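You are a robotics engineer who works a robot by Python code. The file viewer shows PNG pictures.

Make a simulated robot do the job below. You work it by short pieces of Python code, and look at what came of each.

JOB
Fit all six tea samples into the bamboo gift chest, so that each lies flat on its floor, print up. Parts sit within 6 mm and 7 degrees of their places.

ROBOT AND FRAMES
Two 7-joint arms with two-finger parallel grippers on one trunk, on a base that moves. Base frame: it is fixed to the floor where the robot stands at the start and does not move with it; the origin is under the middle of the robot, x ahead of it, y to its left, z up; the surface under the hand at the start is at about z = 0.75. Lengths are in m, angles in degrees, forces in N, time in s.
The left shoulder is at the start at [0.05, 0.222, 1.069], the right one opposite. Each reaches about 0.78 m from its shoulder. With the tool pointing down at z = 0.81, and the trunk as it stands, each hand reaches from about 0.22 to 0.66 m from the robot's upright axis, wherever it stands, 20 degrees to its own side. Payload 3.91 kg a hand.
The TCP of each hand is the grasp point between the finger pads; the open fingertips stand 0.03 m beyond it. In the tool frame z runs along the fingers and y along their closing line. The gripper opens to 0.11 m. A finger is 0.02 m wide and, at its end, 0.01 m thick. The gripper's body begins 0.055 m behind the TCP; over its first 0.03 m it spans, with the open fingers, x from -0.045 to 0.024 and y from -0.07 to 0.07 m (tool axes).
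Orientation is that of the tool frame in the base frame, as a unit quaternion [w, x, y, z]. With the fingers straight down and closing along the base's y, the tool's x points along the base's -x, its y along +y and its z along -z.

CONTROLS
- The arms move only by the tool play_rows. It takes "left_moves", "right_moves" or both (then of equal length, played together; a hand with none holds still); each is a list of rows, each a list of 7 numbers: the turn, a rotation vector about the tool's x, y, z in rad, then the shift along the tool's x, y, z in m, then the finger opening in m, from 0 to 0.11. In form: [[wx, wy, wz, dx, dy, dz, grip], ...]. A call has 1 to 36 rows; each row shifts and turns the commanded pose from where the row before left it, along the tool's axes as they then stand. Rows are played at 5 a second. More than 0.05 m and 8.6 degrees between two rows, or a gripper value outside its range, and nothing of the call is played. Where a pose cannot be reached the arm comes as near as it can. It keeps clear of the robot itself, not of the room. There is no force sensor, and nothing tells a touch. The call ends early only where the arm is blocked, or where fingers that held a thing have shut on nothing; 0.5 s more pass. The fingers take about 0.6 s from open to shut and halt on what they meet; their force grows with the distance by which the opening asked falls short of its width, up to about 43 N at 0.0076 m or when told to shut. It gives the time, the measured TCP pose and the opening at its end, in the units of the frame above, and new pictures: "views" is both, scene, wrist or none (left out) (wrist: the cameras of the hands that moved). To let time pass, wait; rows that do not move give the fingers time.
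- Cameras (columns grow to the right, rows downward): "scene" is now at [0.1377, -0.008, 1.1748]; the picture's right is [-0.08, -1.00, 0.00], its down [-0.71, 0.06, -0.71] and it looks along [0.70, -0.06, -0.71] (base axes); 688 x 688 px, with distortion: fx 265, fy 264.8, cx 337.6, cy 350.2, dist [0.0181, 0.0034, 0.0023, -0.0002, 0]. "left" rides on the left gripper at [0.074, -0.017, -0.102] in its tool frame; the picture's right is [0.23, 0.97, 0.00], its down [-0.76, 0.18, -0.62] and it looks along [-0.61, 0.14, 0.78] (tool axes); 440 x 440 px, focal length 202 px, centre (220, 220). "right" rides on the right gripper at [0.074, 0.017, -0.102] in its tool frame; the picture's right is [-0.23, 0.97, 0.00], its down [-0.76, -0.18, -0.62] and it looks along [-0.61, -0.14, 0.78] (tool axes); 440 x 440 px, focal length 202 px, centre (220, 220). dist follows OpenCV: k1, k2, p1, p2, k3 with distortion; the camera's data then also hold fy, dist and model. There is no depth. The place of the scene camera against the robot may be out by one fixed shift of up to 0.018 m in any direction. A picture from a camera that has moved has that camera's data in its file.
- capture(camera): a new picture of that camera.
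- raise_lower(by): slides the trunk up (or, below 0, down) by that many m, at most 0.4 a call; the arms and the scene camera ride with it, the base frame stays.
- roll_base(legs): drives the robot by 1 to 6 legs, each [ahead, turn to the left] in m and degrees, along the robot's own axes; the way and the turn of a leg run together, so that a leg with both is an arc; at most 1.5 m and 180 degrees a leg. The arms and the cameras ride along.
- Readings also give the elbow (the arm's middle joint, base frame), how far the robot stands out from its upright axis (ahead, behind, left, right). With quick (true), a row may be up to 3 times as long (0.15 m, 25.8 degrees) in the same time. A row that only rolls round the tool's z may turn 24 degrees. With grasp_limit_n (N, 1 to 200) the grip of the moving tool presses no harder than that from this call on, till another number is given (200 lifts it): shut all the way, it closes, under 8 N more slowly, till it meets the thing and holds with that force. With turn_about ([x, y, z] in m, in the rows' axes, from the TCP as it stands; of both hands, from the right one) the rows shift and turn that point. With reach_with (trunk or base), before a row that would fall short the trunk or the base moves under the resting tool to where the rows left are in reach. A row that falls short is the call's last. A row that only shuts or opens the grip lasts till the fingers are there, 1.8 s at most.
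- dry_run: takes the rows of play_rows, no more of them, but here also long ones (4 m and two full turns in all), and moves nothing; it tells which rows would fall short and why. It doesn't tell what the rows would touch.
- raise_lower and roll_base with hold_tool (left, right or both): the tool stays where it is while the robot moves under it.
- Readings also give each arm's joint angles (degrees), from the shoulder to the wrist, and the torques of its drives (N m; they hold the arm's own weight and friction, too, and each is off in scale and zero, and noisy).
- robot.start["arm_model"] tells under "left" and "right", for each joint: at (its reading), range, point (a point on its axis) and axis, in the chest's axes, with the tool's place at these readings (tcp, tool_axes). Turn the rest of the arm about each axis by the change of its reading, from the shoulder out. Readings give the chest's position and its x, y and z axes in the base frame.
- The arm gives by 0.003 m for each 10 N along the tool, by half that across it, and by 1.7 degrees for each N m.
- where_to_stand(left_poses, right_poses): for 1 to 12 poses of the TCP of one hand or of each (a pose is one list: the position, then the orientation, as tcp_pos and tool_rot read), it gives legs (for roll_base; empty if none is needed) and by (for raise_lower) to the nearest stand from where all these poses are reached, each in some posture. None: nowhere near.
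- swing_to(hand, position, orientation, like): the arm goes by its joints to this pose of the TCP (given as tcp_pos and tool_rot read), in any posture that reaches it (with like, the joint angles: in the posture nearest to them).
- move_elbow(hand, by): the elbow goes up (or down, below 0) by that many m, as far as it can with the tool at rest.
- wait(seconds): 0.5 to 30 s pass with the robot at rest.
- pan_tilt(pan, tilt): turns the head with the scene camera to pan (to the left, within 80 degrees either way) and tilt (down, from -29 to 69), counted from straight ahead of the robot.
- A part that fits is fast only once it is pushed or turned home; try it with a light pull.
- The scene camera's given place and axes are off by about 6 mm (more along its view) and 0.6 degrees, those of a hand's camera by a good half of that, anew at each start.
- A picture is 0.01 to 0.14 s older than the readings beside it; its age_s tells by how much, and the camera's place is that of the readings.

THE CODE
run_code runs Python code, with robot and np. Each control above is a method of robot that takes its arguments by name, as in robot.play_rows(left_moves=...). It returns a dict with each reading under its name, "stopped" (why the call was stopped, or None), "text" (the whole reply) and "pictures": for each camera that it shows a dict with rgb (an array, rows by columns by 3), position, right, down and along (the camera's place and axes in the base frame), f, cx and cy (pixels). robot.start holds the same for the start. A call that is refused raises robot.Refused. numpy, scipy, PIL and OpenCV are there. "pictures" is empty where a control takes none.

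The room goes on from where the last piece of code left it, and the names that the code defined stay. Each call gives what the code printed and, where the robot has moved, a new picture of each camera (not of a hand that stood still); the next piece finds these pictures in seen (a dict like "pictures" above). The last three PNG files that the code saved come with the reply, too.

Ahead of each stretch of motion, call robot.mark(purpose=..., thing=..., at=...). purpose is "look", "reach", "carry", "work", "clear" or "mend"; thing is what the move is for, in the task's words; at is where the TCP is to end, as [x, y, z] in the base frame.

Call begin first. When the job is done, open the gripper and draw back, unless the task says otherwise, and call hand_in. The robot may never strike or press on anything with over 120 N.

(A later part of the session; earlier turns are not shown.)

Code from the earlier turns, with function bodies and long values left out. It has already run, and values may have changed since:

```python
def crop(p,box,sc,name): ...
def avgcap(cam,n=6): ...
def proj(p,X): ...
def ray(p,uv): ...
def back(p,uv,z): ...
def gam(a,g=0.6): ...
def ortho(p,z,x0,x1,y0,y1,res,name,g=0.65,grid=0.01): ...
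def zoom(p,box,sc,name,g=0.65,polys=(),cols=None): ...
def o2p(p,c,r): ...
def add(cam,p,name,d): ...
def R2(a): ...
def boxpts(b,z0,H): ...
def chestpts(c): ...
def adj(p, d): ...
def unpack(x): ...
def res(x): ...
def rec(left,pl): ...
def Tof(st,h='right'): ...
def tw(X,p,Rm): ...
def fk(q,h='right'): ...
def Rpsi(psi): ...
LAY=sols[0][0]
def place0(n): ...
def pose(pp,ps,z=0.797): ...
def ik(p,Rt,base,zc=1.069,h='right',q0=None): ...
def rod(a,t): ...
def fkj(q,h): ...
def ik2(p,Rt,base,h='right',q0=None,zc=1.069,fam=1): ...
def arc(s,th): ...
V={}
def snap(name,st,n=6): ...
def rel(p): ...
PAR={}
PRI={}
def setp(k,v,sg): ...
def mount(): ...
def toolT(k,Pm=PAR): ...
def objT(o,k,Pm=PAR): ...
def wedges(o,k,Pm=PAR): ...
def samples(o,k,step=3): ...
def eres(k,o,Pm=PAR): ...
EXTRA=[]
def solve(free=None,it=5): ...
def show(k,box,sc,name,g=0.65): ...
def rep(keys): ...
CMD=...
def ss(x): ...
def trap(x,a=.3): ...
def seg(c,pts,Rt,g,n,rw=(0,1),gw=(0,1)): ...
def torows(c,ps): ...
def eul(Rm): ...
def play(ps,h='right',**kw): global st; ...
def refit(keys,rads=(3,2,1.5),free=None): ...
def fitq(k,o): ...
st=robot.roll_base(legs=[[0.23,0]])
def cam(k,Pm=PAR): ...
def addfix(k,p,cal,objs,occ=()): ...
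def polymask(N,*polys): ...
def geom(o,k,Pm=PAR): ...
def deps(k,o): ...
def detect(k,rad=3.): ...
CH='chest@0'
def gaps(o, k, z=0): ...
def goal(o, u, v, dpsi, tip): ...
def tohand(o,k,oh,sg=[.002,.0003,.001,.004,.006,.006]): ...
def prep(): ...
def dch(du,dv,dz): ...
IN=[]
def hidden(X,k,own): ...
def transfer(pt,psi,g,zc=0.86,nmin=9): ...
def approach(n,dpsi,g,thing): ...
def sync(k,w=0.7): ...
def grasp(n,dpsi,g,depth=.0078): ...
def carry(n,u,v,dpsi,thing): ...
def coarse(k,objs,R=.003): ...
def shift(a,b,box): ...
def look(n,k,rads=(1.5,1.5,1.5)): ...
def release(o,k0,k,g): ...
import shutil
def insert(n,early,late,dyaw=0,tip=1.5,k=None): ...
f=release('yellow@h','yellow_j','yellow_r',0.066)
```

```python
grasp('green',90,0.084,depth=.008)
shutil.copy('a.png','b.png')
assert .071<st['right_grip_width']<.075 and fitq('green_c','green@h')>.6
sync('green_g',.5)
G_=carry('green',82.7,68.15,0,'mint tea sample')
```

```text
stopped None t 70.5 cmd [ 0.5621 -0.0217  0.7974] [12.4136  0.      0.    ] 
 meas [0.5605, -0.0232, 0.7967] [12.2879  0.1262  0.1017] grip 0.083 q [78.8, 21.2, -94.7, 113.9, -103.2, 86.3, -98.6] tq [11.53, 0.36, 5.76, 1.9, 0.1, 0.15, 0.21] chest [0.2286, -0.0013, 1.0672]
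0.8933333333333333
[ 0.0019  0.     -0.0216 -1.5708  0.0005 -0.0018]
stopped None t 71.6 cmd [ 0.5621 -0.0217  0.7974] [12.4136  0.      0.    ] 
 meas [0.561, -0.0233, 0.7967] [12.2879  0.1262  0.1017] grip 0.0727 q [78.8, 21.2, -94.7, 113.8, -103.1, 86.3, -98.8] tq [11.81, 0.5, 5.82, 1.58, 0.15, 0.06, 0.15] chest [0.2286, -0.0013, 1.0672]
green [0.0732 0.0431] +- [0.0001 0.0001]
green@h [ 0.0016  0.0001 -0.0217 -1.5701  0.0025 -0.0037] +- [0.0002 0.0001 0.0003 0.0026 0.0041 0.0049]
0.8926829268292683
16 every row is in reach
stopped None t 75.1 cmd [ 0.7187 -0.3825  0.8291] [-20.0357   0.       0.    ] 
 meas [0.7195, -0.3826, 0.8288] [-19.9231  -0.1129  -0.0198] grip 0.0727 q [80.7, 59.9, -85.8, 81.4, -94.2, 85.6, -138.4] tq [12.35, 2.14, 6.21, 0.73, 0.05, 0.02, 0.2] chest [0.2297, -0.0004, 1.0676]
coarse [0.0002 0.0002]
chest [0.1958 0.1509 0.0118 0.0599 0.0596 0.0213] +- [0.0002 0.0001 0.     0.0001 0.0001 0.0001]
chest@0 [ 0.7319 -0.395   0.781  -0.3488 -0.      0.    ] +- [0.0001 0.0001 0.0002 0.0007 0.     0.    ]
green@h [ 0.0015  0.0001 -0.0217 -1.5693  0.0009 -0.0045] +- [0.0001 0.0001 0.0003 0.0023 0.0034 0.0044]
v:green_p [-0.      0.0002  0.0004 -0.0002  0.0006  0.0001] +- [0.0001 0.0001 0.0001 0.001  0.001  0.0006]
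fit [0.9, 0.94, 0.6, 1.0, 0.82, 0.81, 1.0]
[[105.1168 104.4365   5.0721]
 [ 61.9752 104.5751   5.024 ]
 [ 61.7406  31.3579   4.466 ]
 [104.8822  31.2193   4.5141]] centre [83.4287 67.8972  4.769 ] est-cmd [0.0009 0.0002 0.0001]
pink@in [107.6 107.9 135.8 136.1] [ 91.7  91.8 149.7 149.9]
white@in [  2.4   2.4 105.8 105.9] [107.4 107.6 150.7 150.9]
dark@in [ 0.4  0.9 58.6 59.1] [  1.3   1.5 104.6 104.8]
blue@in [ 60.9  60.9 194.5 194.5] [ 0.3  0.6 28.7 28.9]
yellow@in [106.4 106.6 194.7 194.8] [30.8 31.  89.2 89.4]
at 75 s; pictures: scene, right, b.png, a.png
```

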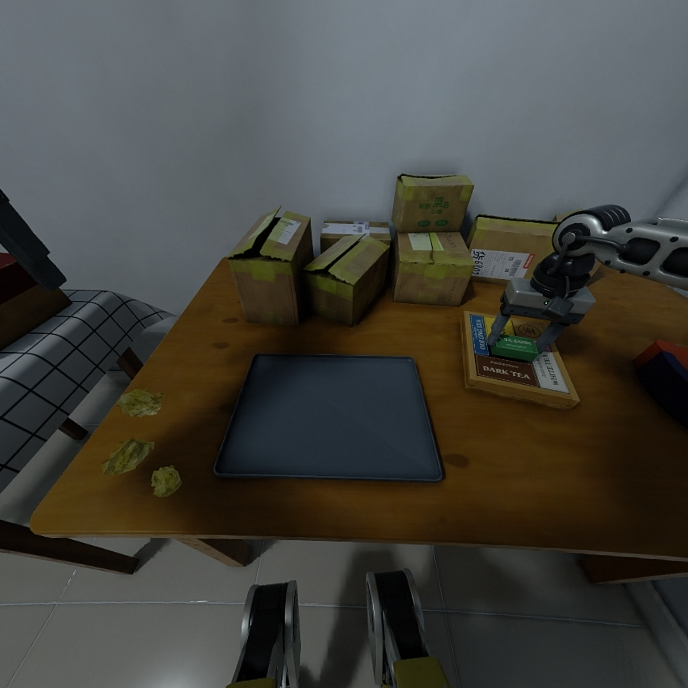

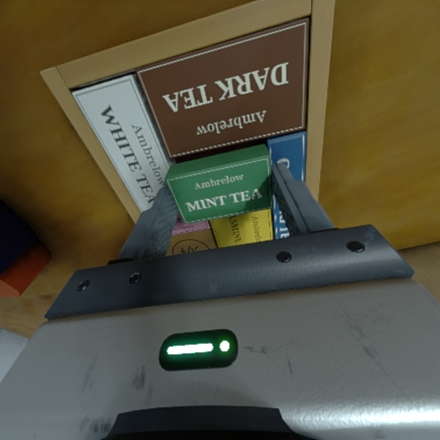

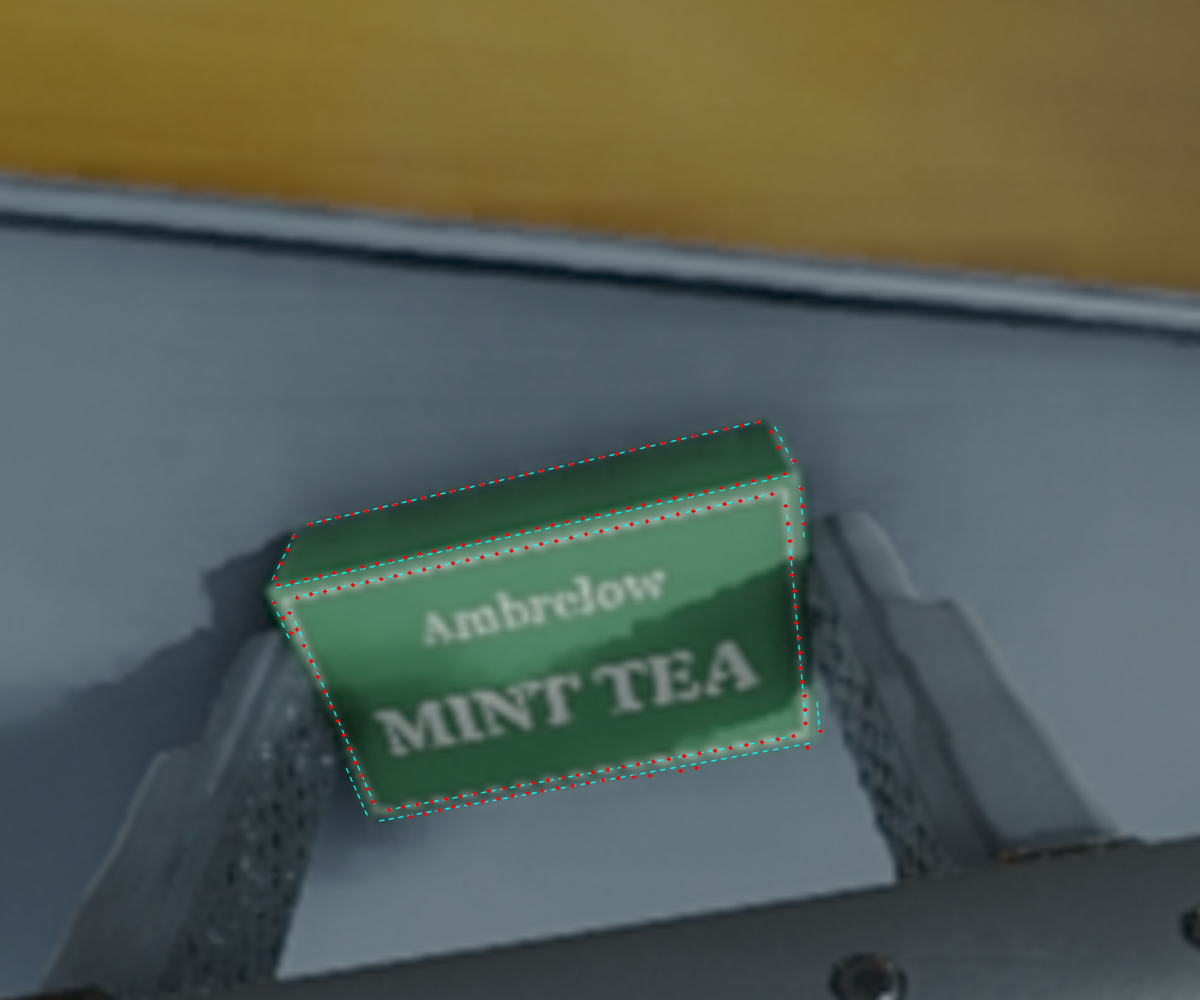

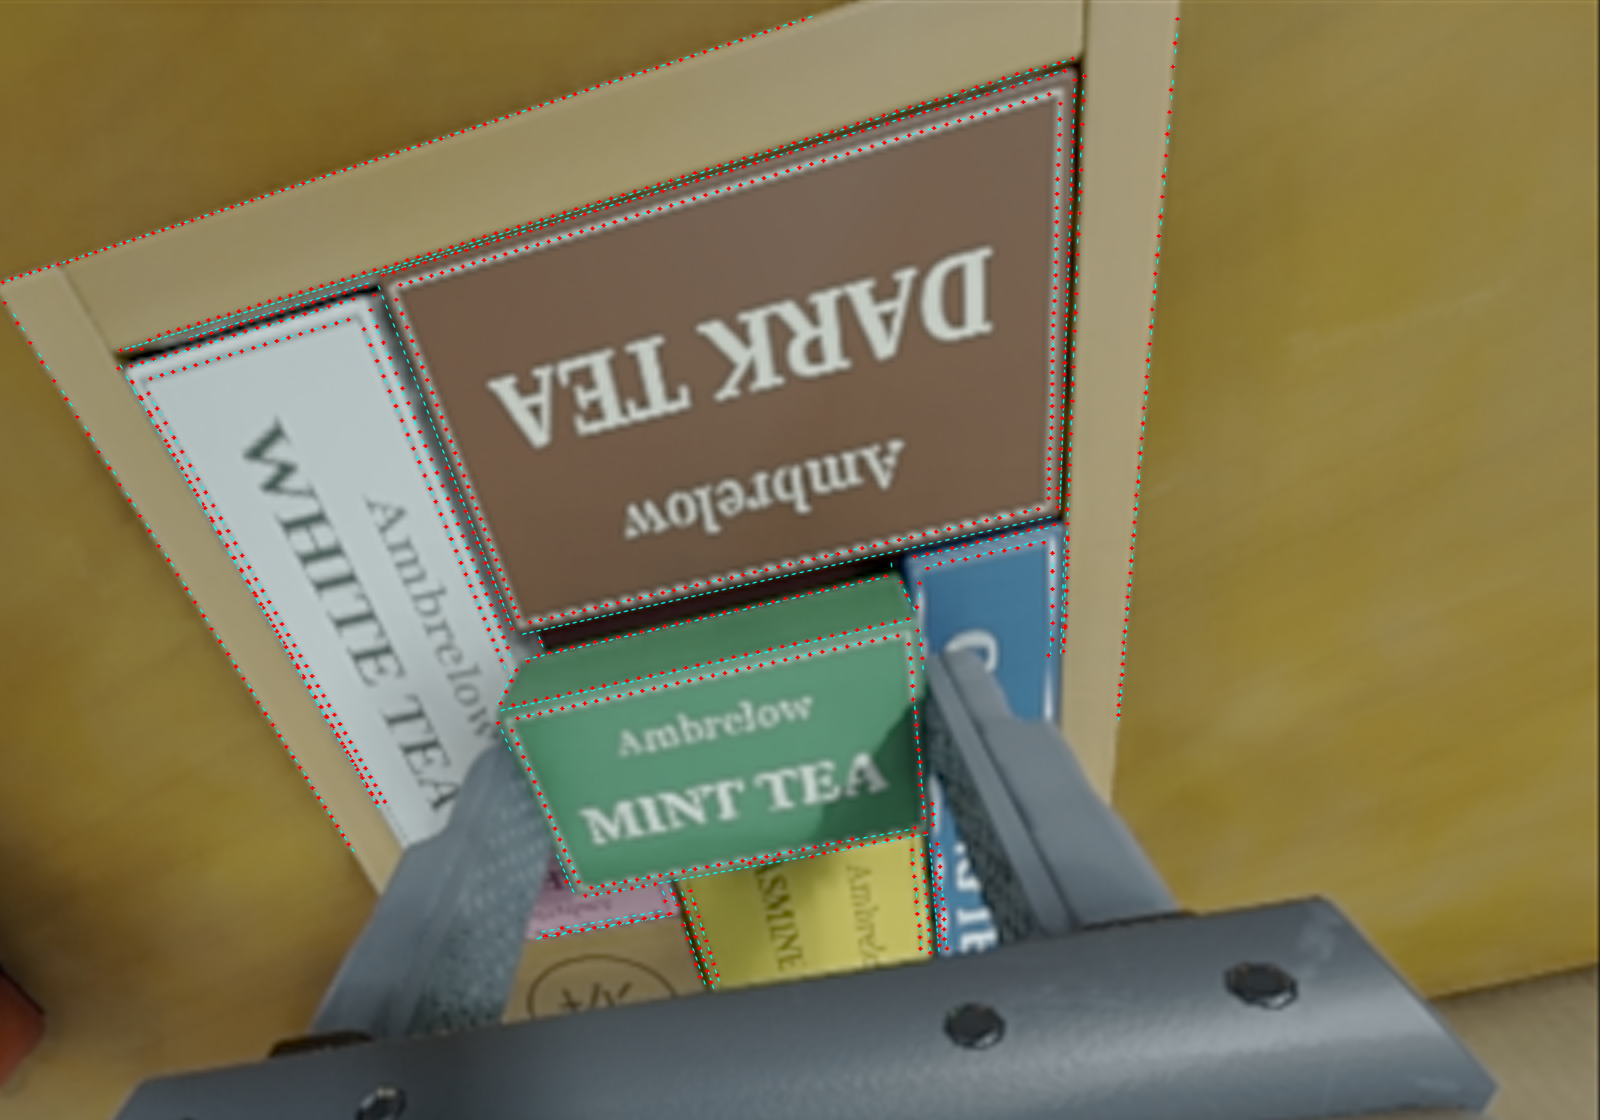

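```python
G_=insert('green',(-0.6,0.2),(-0.6,0.2),tip=1.9)
```

```text
stopped None t 76.6 cmd [ 0.718  -0.3824  0.8129] [-20.0357   0.       0.    ] 
 meas [0.7185, -0.3818, 0.8148] [-19.8102  -0.1129  -0.0197] grip 0.0727 q [79.0, 59.7, -86.2, 81.3, -94.8, 83.6, -138.3] tq [12.12, 2.25, 6.13, 0.83, 0.06, 0.03, 0.15] chest [0.2296, -0.0003, 1.0676]
coarse [ 0.0002 -0.001 ]
chest [0.1958 0.1509 0.0118 0.0599 0.0596 0.0213] +- [0.0002 0.0001 0.     0.0001 0.0001 0.0001]
chest@0 [ 0.7319 -0.395   0.7811 -0.3487 -0.      0.    ] +- [0.0001 0.0001 0.0002 0.0007 0.     0.    ]
green@h [ 0.0015  0.     -0.0216 -1.569   0.0009 -0.0047] +- [0.0001 0.0001 0.0003 0.0021 0.0032 0.0041]
v:green_i [ 0.0002 -0.0007 -0.     -0.0004  0.0004 -0.0002] +- [0.0001 0.0001 0.0001 0.001  0.001  0.0005]
fit [0.88, 0.92, 0.69, 1.0, 0.87, 0.8, 1.0]
[[103.667  103.6069  -9.8051]
 [ 60.5255 103.7863  -9.8783]
 [ 60.2219  30.56   -10.431 ]
 [103.3634  30.3806 -10.3578]] centre [ 81.9444  67.0835 -10.118 ] est-cmd [0.0004 0.0015 0.0013]
pink@in [107.6 107.9 135.8 136.1] [ 91.7  91.9 149.7 149.9]
white@in [  2.4   2.4 105.8 105.9] [107.4 107.5 150.7 150.8]
dark@in [ 0.4  0.9 58.6 59.1] [  1.2   1.5 104.5 104.8]
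blue@in [ 60.9  61.  194.5 194.5] [ 0.4  0.5 28.7 28.9]
yellow@in [106.4 106.6 194.7 194.9] [30.8 31.  89.2 89.4]
at 77 s; pictures: scene, right, a.png
```

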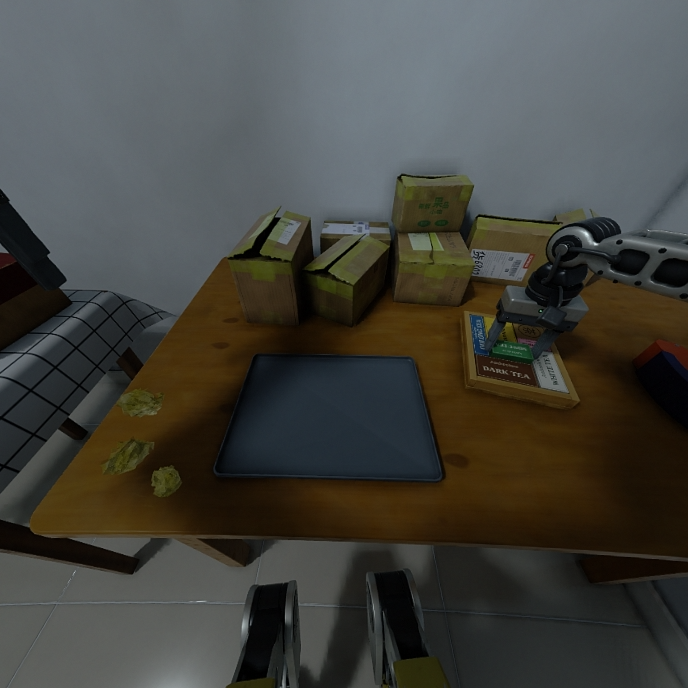

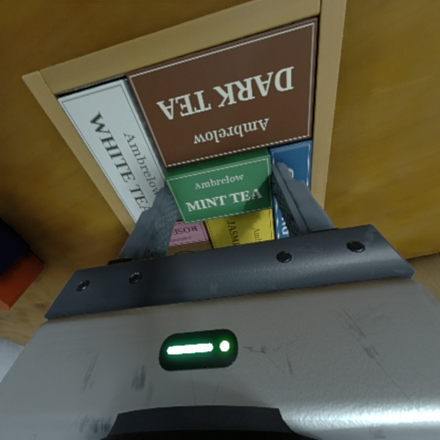

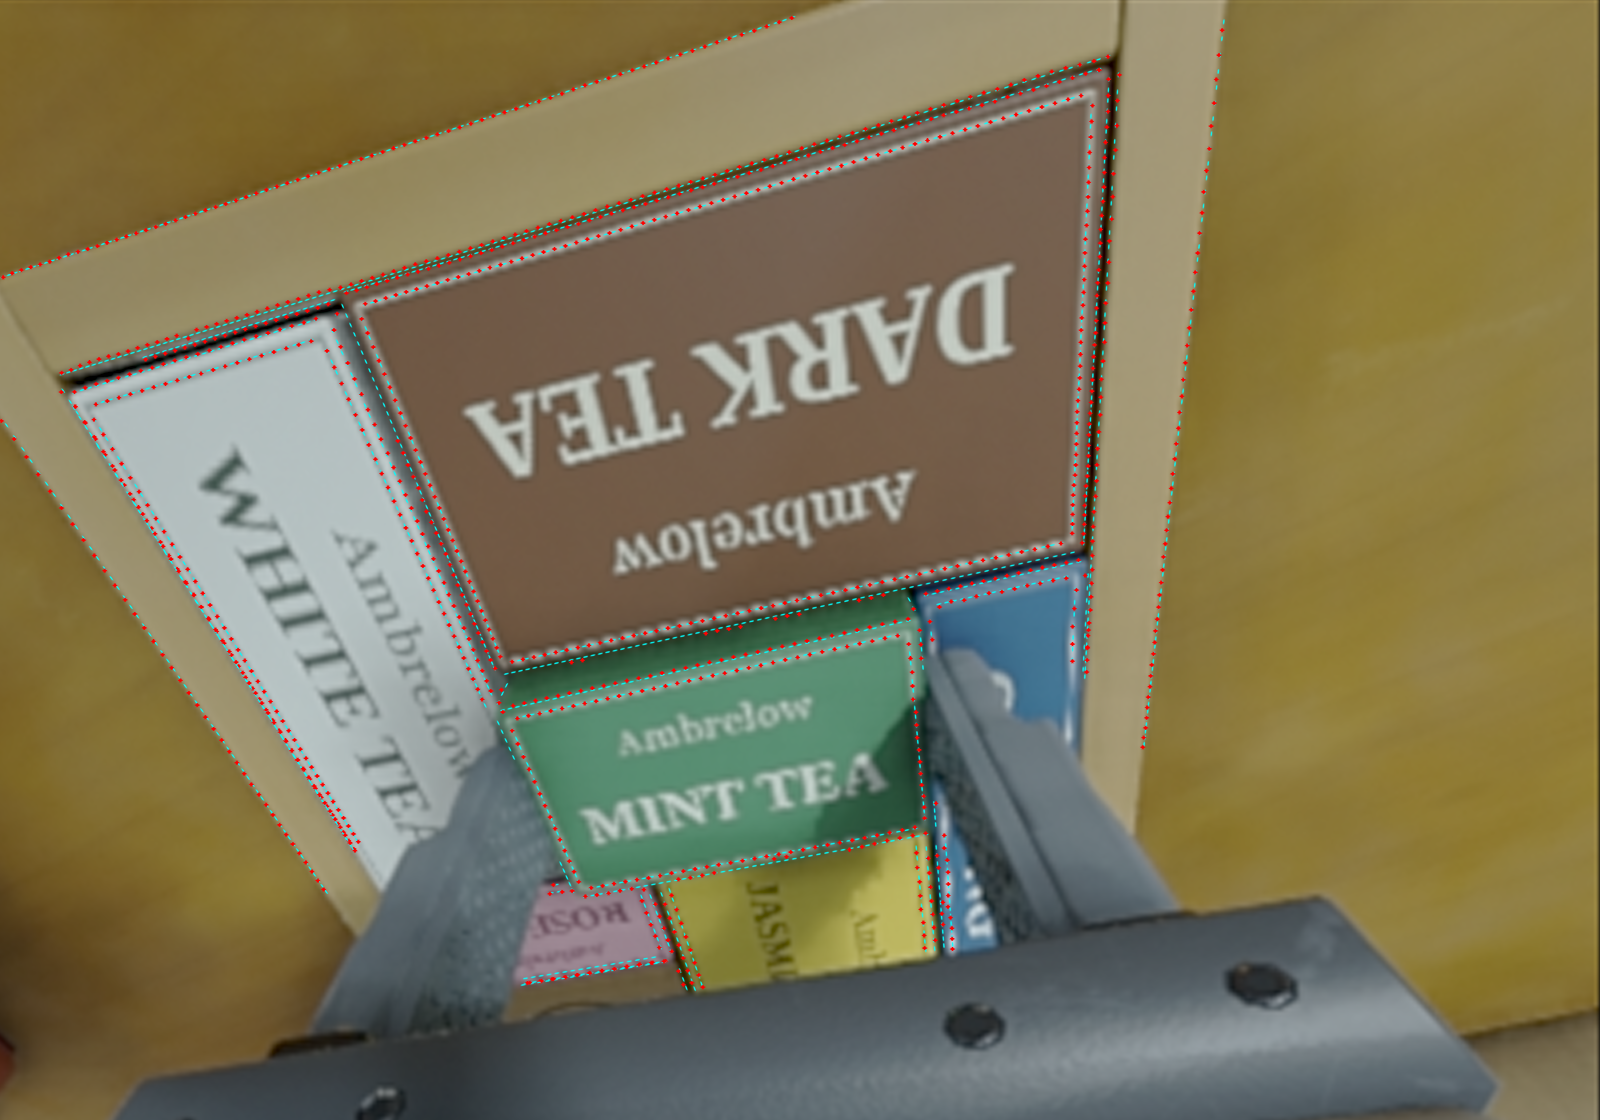

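```python
robot.mark(purpose='clear',thing='mint tea sample',at=[0.69,-0.385,0.94])
f=release('green@h','green_i','green_r',0.081); assert f>.6
p0=CMD['right']['p']
play(seg(CMD['right'],[[p0[0],p0[1],.88],[.69,-.385,.94]],None,0.11,6,gw=(.2,.9)))
snap('end',st)['objs']=[CH]+list(IN); PAR['v:end'][:2]+=coarse('end',[CH]); refit(['end'],(1.5,1.5))
# free the heights and tilts to check flatness
EXTRA[:]=[e for e in EXTRA if not any('@in' in d for d in e[1])]
for o in IN: PRI[o][1][4:]=.1
solve(None,4)
for o in IN:
    G2=gaps(o,'end'); u,v,a,b=LAY[o[:-3]]
    print(o,round(fitq('end',o),2),'off place mm',(G2.mean(0)[:2]-[(u+a/2)*15+.45,(v+b/2)*15+.45]).round(1),'top vs rim',G2[:,2].round(1),'yaw',round((np.degrees(PAR[o][3]-PAR[CH][3])+45)%90-45,2))
zoom(V['end'],(110,30,340,250),5,'a.png'); zoom(avgcap('scene',4),(450,290,620,420),7,'b.png')
```

```text
stopped None t 77.1 cmd [ 0.718  -0.3824  0.8129] [-20.0357   0.       0.    ] 
 meas [0.7185, -0.3819, 0.8146] [-19.8102  -0.1129  -0.0197] grip 0.0804 q [79.0, 59.7, -86.2, 81.3, -94.8, 83.6, -138.3] tq [12.06, 2.07, 5.95, 0.81, 0.09, 0.09, 0.17] chest [0.2296, -0.0003, 1.0676]
green@in 0.8707865168539326 0.9180327868852459
[[103.6116 103.6267   0.3768]
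 [ 60.461  103.7918   0.3768]
 [ 60.1808  30.538    0.3769]
 [103.3313  30.3729   0.3769]]
stopped None t 78.8 cmd [ 0.69  -0.385  0.94 ] [-20.0357   0.       0.    ] 
 meas [0.6899, -0.3835, 0.9407] [-19.8101  -0.1326   0.0932] grip 0.1077 q [93.4, 64.9, -82.9, 88.8, -88.8, 100.4, -136.0] tq [10.71, -0.27, 5.86, 0.03, 0.08, 0.11, 0.14] chest [0.23, 0.0002, 1.0688]
Traceback (most recent call last):
  File "code43", line 6, in <module>
    snap('end',st)['objs']=[CH]+list(IN); PAR['v:end'][:2]+=coarse('end',[CH]); refit(['end'],(1.5,1.5))
                                          ~~~^^^^^^^^^
KeyError: 'v:end'
at 79 s; pictures: scene, right, b.png
```

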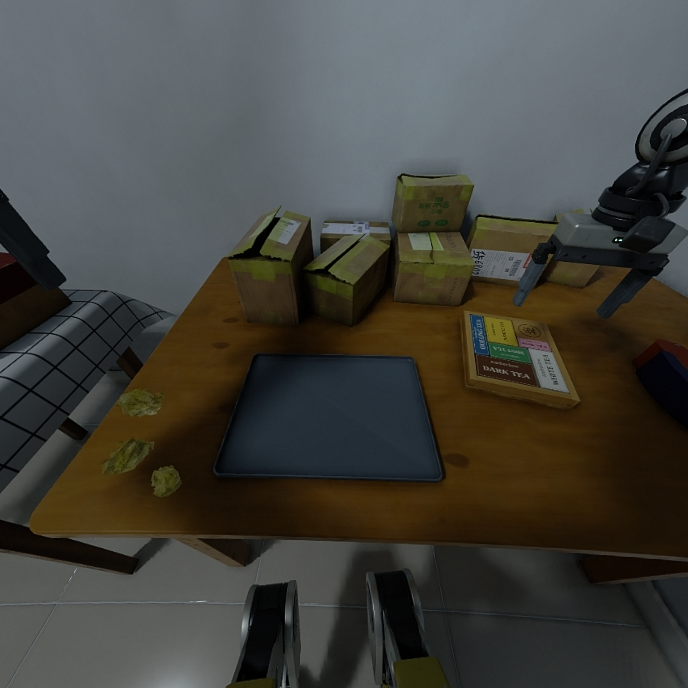

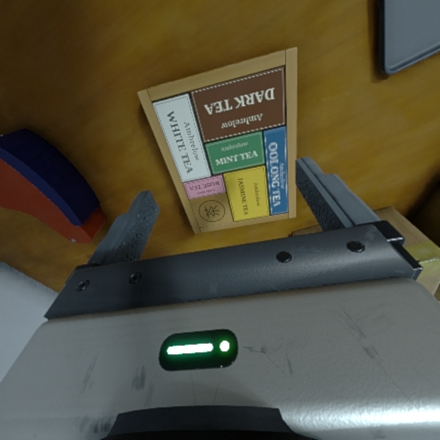

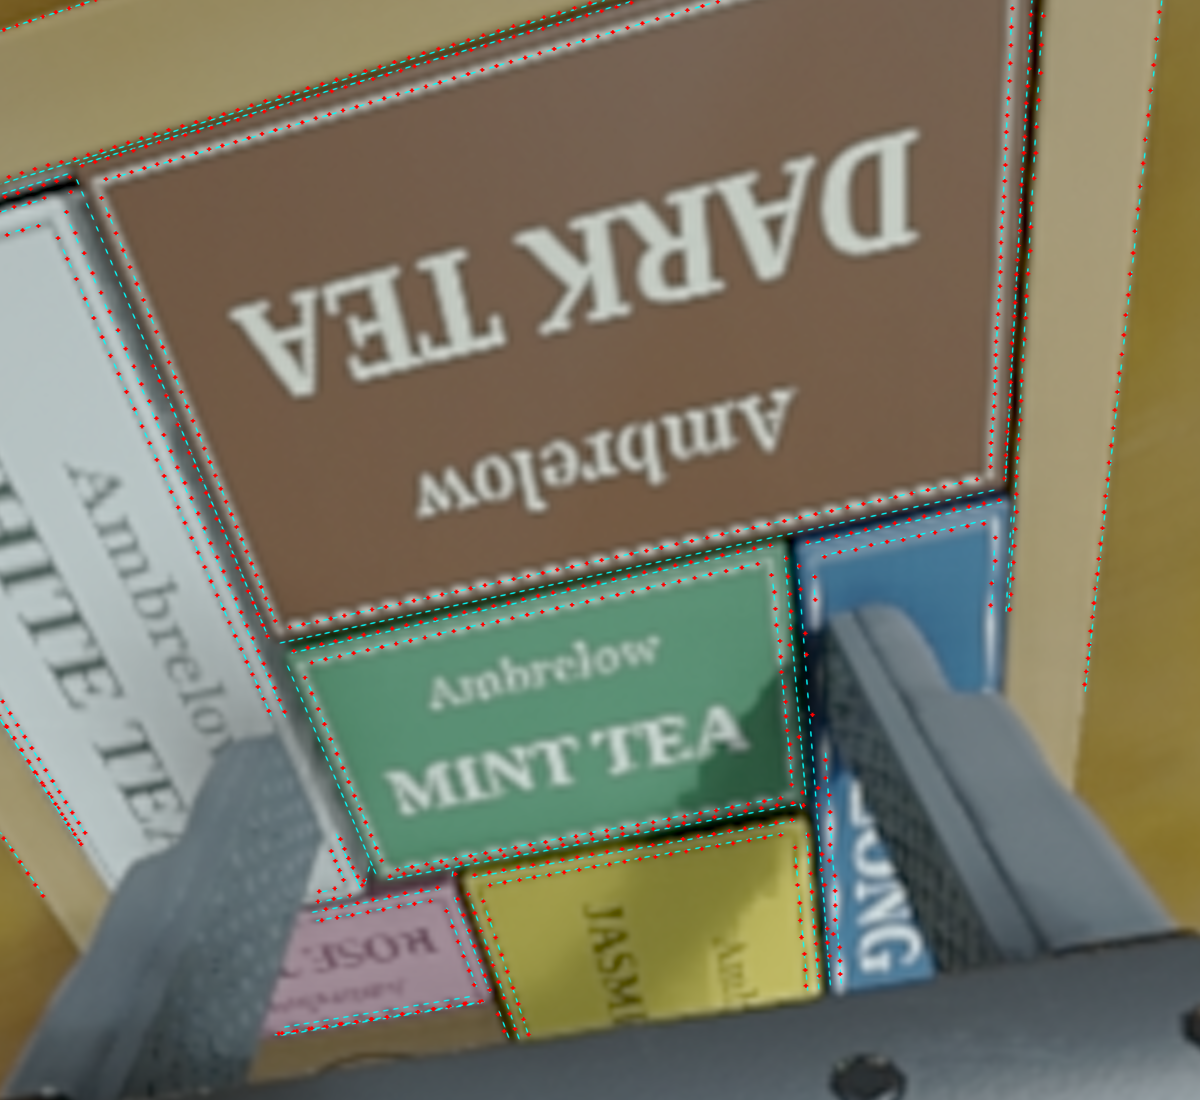

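```python
d=coarse('end',[CH]); PAR['v:end'][:2]+=d; refit(['end'],(1.5,1.5))
EXTRA[:]=[e for e in EXTRA if not any('@in' in d_ for d_ in e[1])]
for o in IN: PRI[o][1][4:]=.1
solve(None,4)
for o in IN:
    G2=gaps(o,'end'); u,v,a,b=LAY[o[:-3]]
    print(o,round(fitq('end',o),2),'off place mm',(G2.mean(0)[:2]-[(u+a/2)*15+.45,(v+b/2)*15+.45]).round(1),'top vs rim',G2[:,2].round(1),'yaw',round((np.degrees(PAR[o][3]-PAR[CH][3])+45)%90-45,2))
zoom(V['end'],(110,30,340,250),5,'a.png'); zoom(avgcap('scene',4),(450,290,620,420),7,'b.png')
```

```text
pink@in 0.52 off place mm [1.4 0.4] top vs rim [0.1 0.1 0.5 0.5] yaw 0.39
white@in 0.81 off place mm [1.2 1.2] top vs rim [0.1 0.1 0.4 0.3] yaw -0.05
dark@in 0.81 off place mm [-0.7  0. ] top vs rim [0.6 0.5 0.3 0.4] yaw -0.29
blue@in 0.43 off place mm [-0.3 -0.8] top vs rim [0.9 1.1 0.4 0.2] yaw -0.0
yellow@in 0.52 off place mm [ 0.3 -0.3] top vs rim [-0.4 -0.2  0.3  0.1] yaw -0.21
green@in 1.0 off place mm [-1.2 -0.9] top vs rim [0.8 0.8 0.6 0.7] yaw 0.2
at 79 s; pictures: a.png, b.png
```

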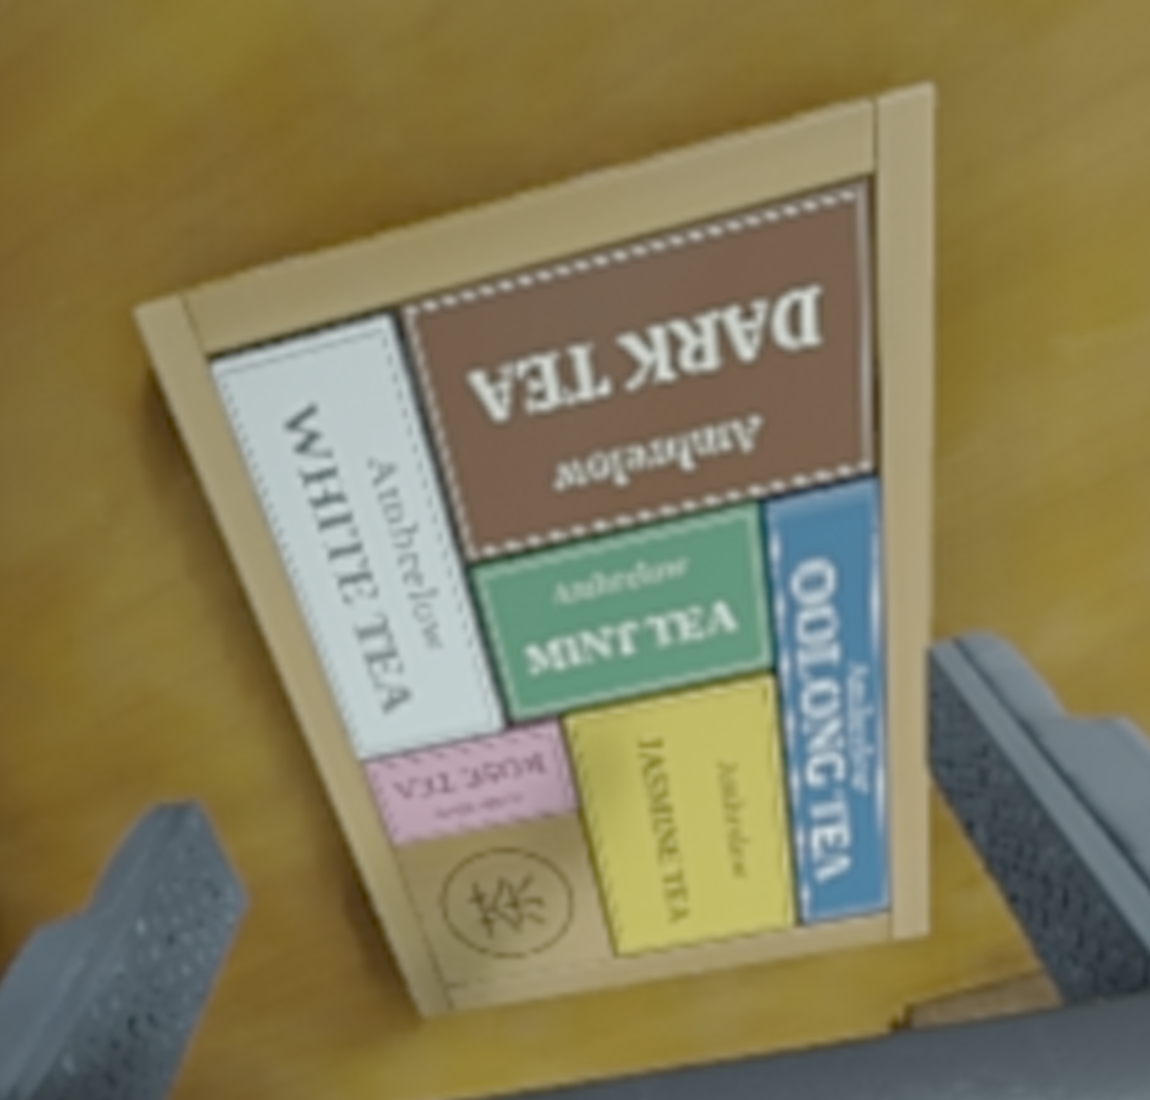

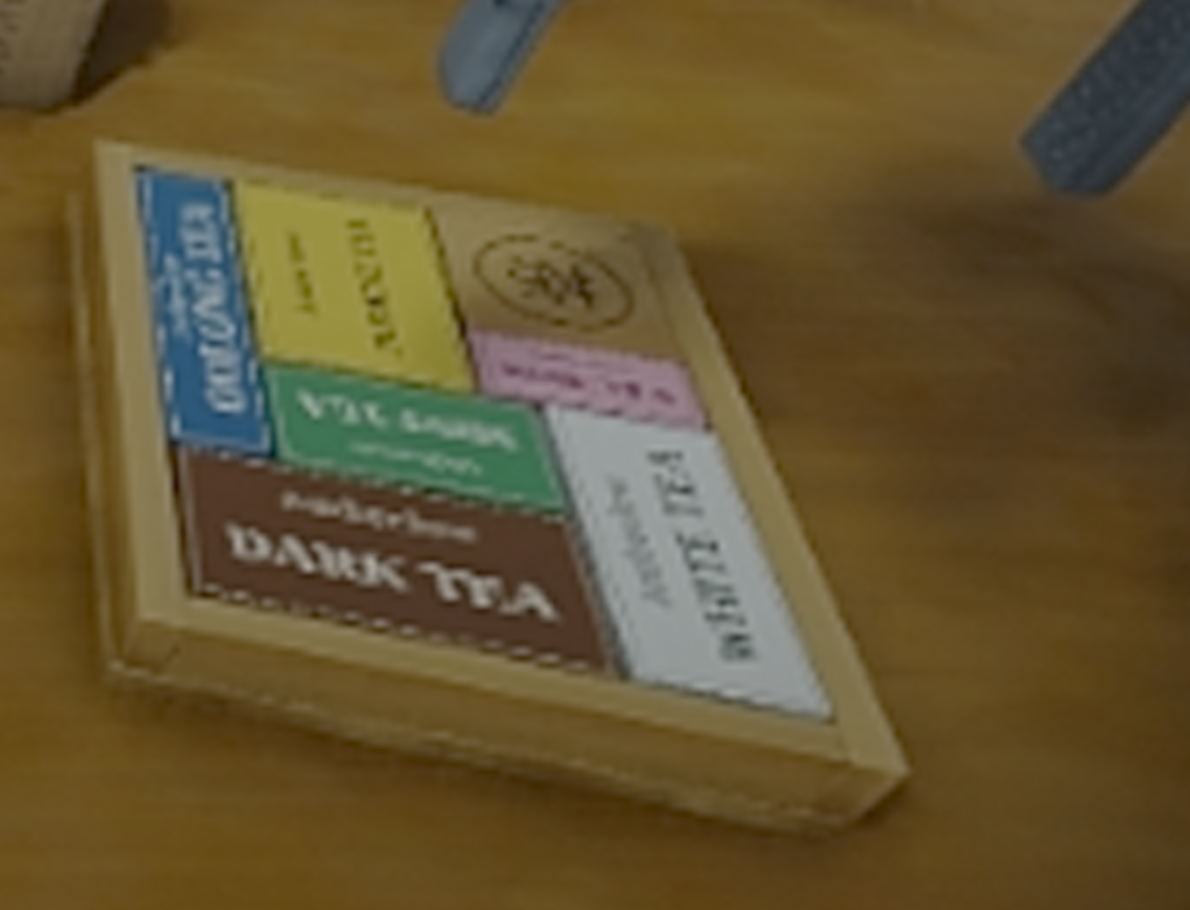

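Request:
hand_in()

```text
Handed in.
```

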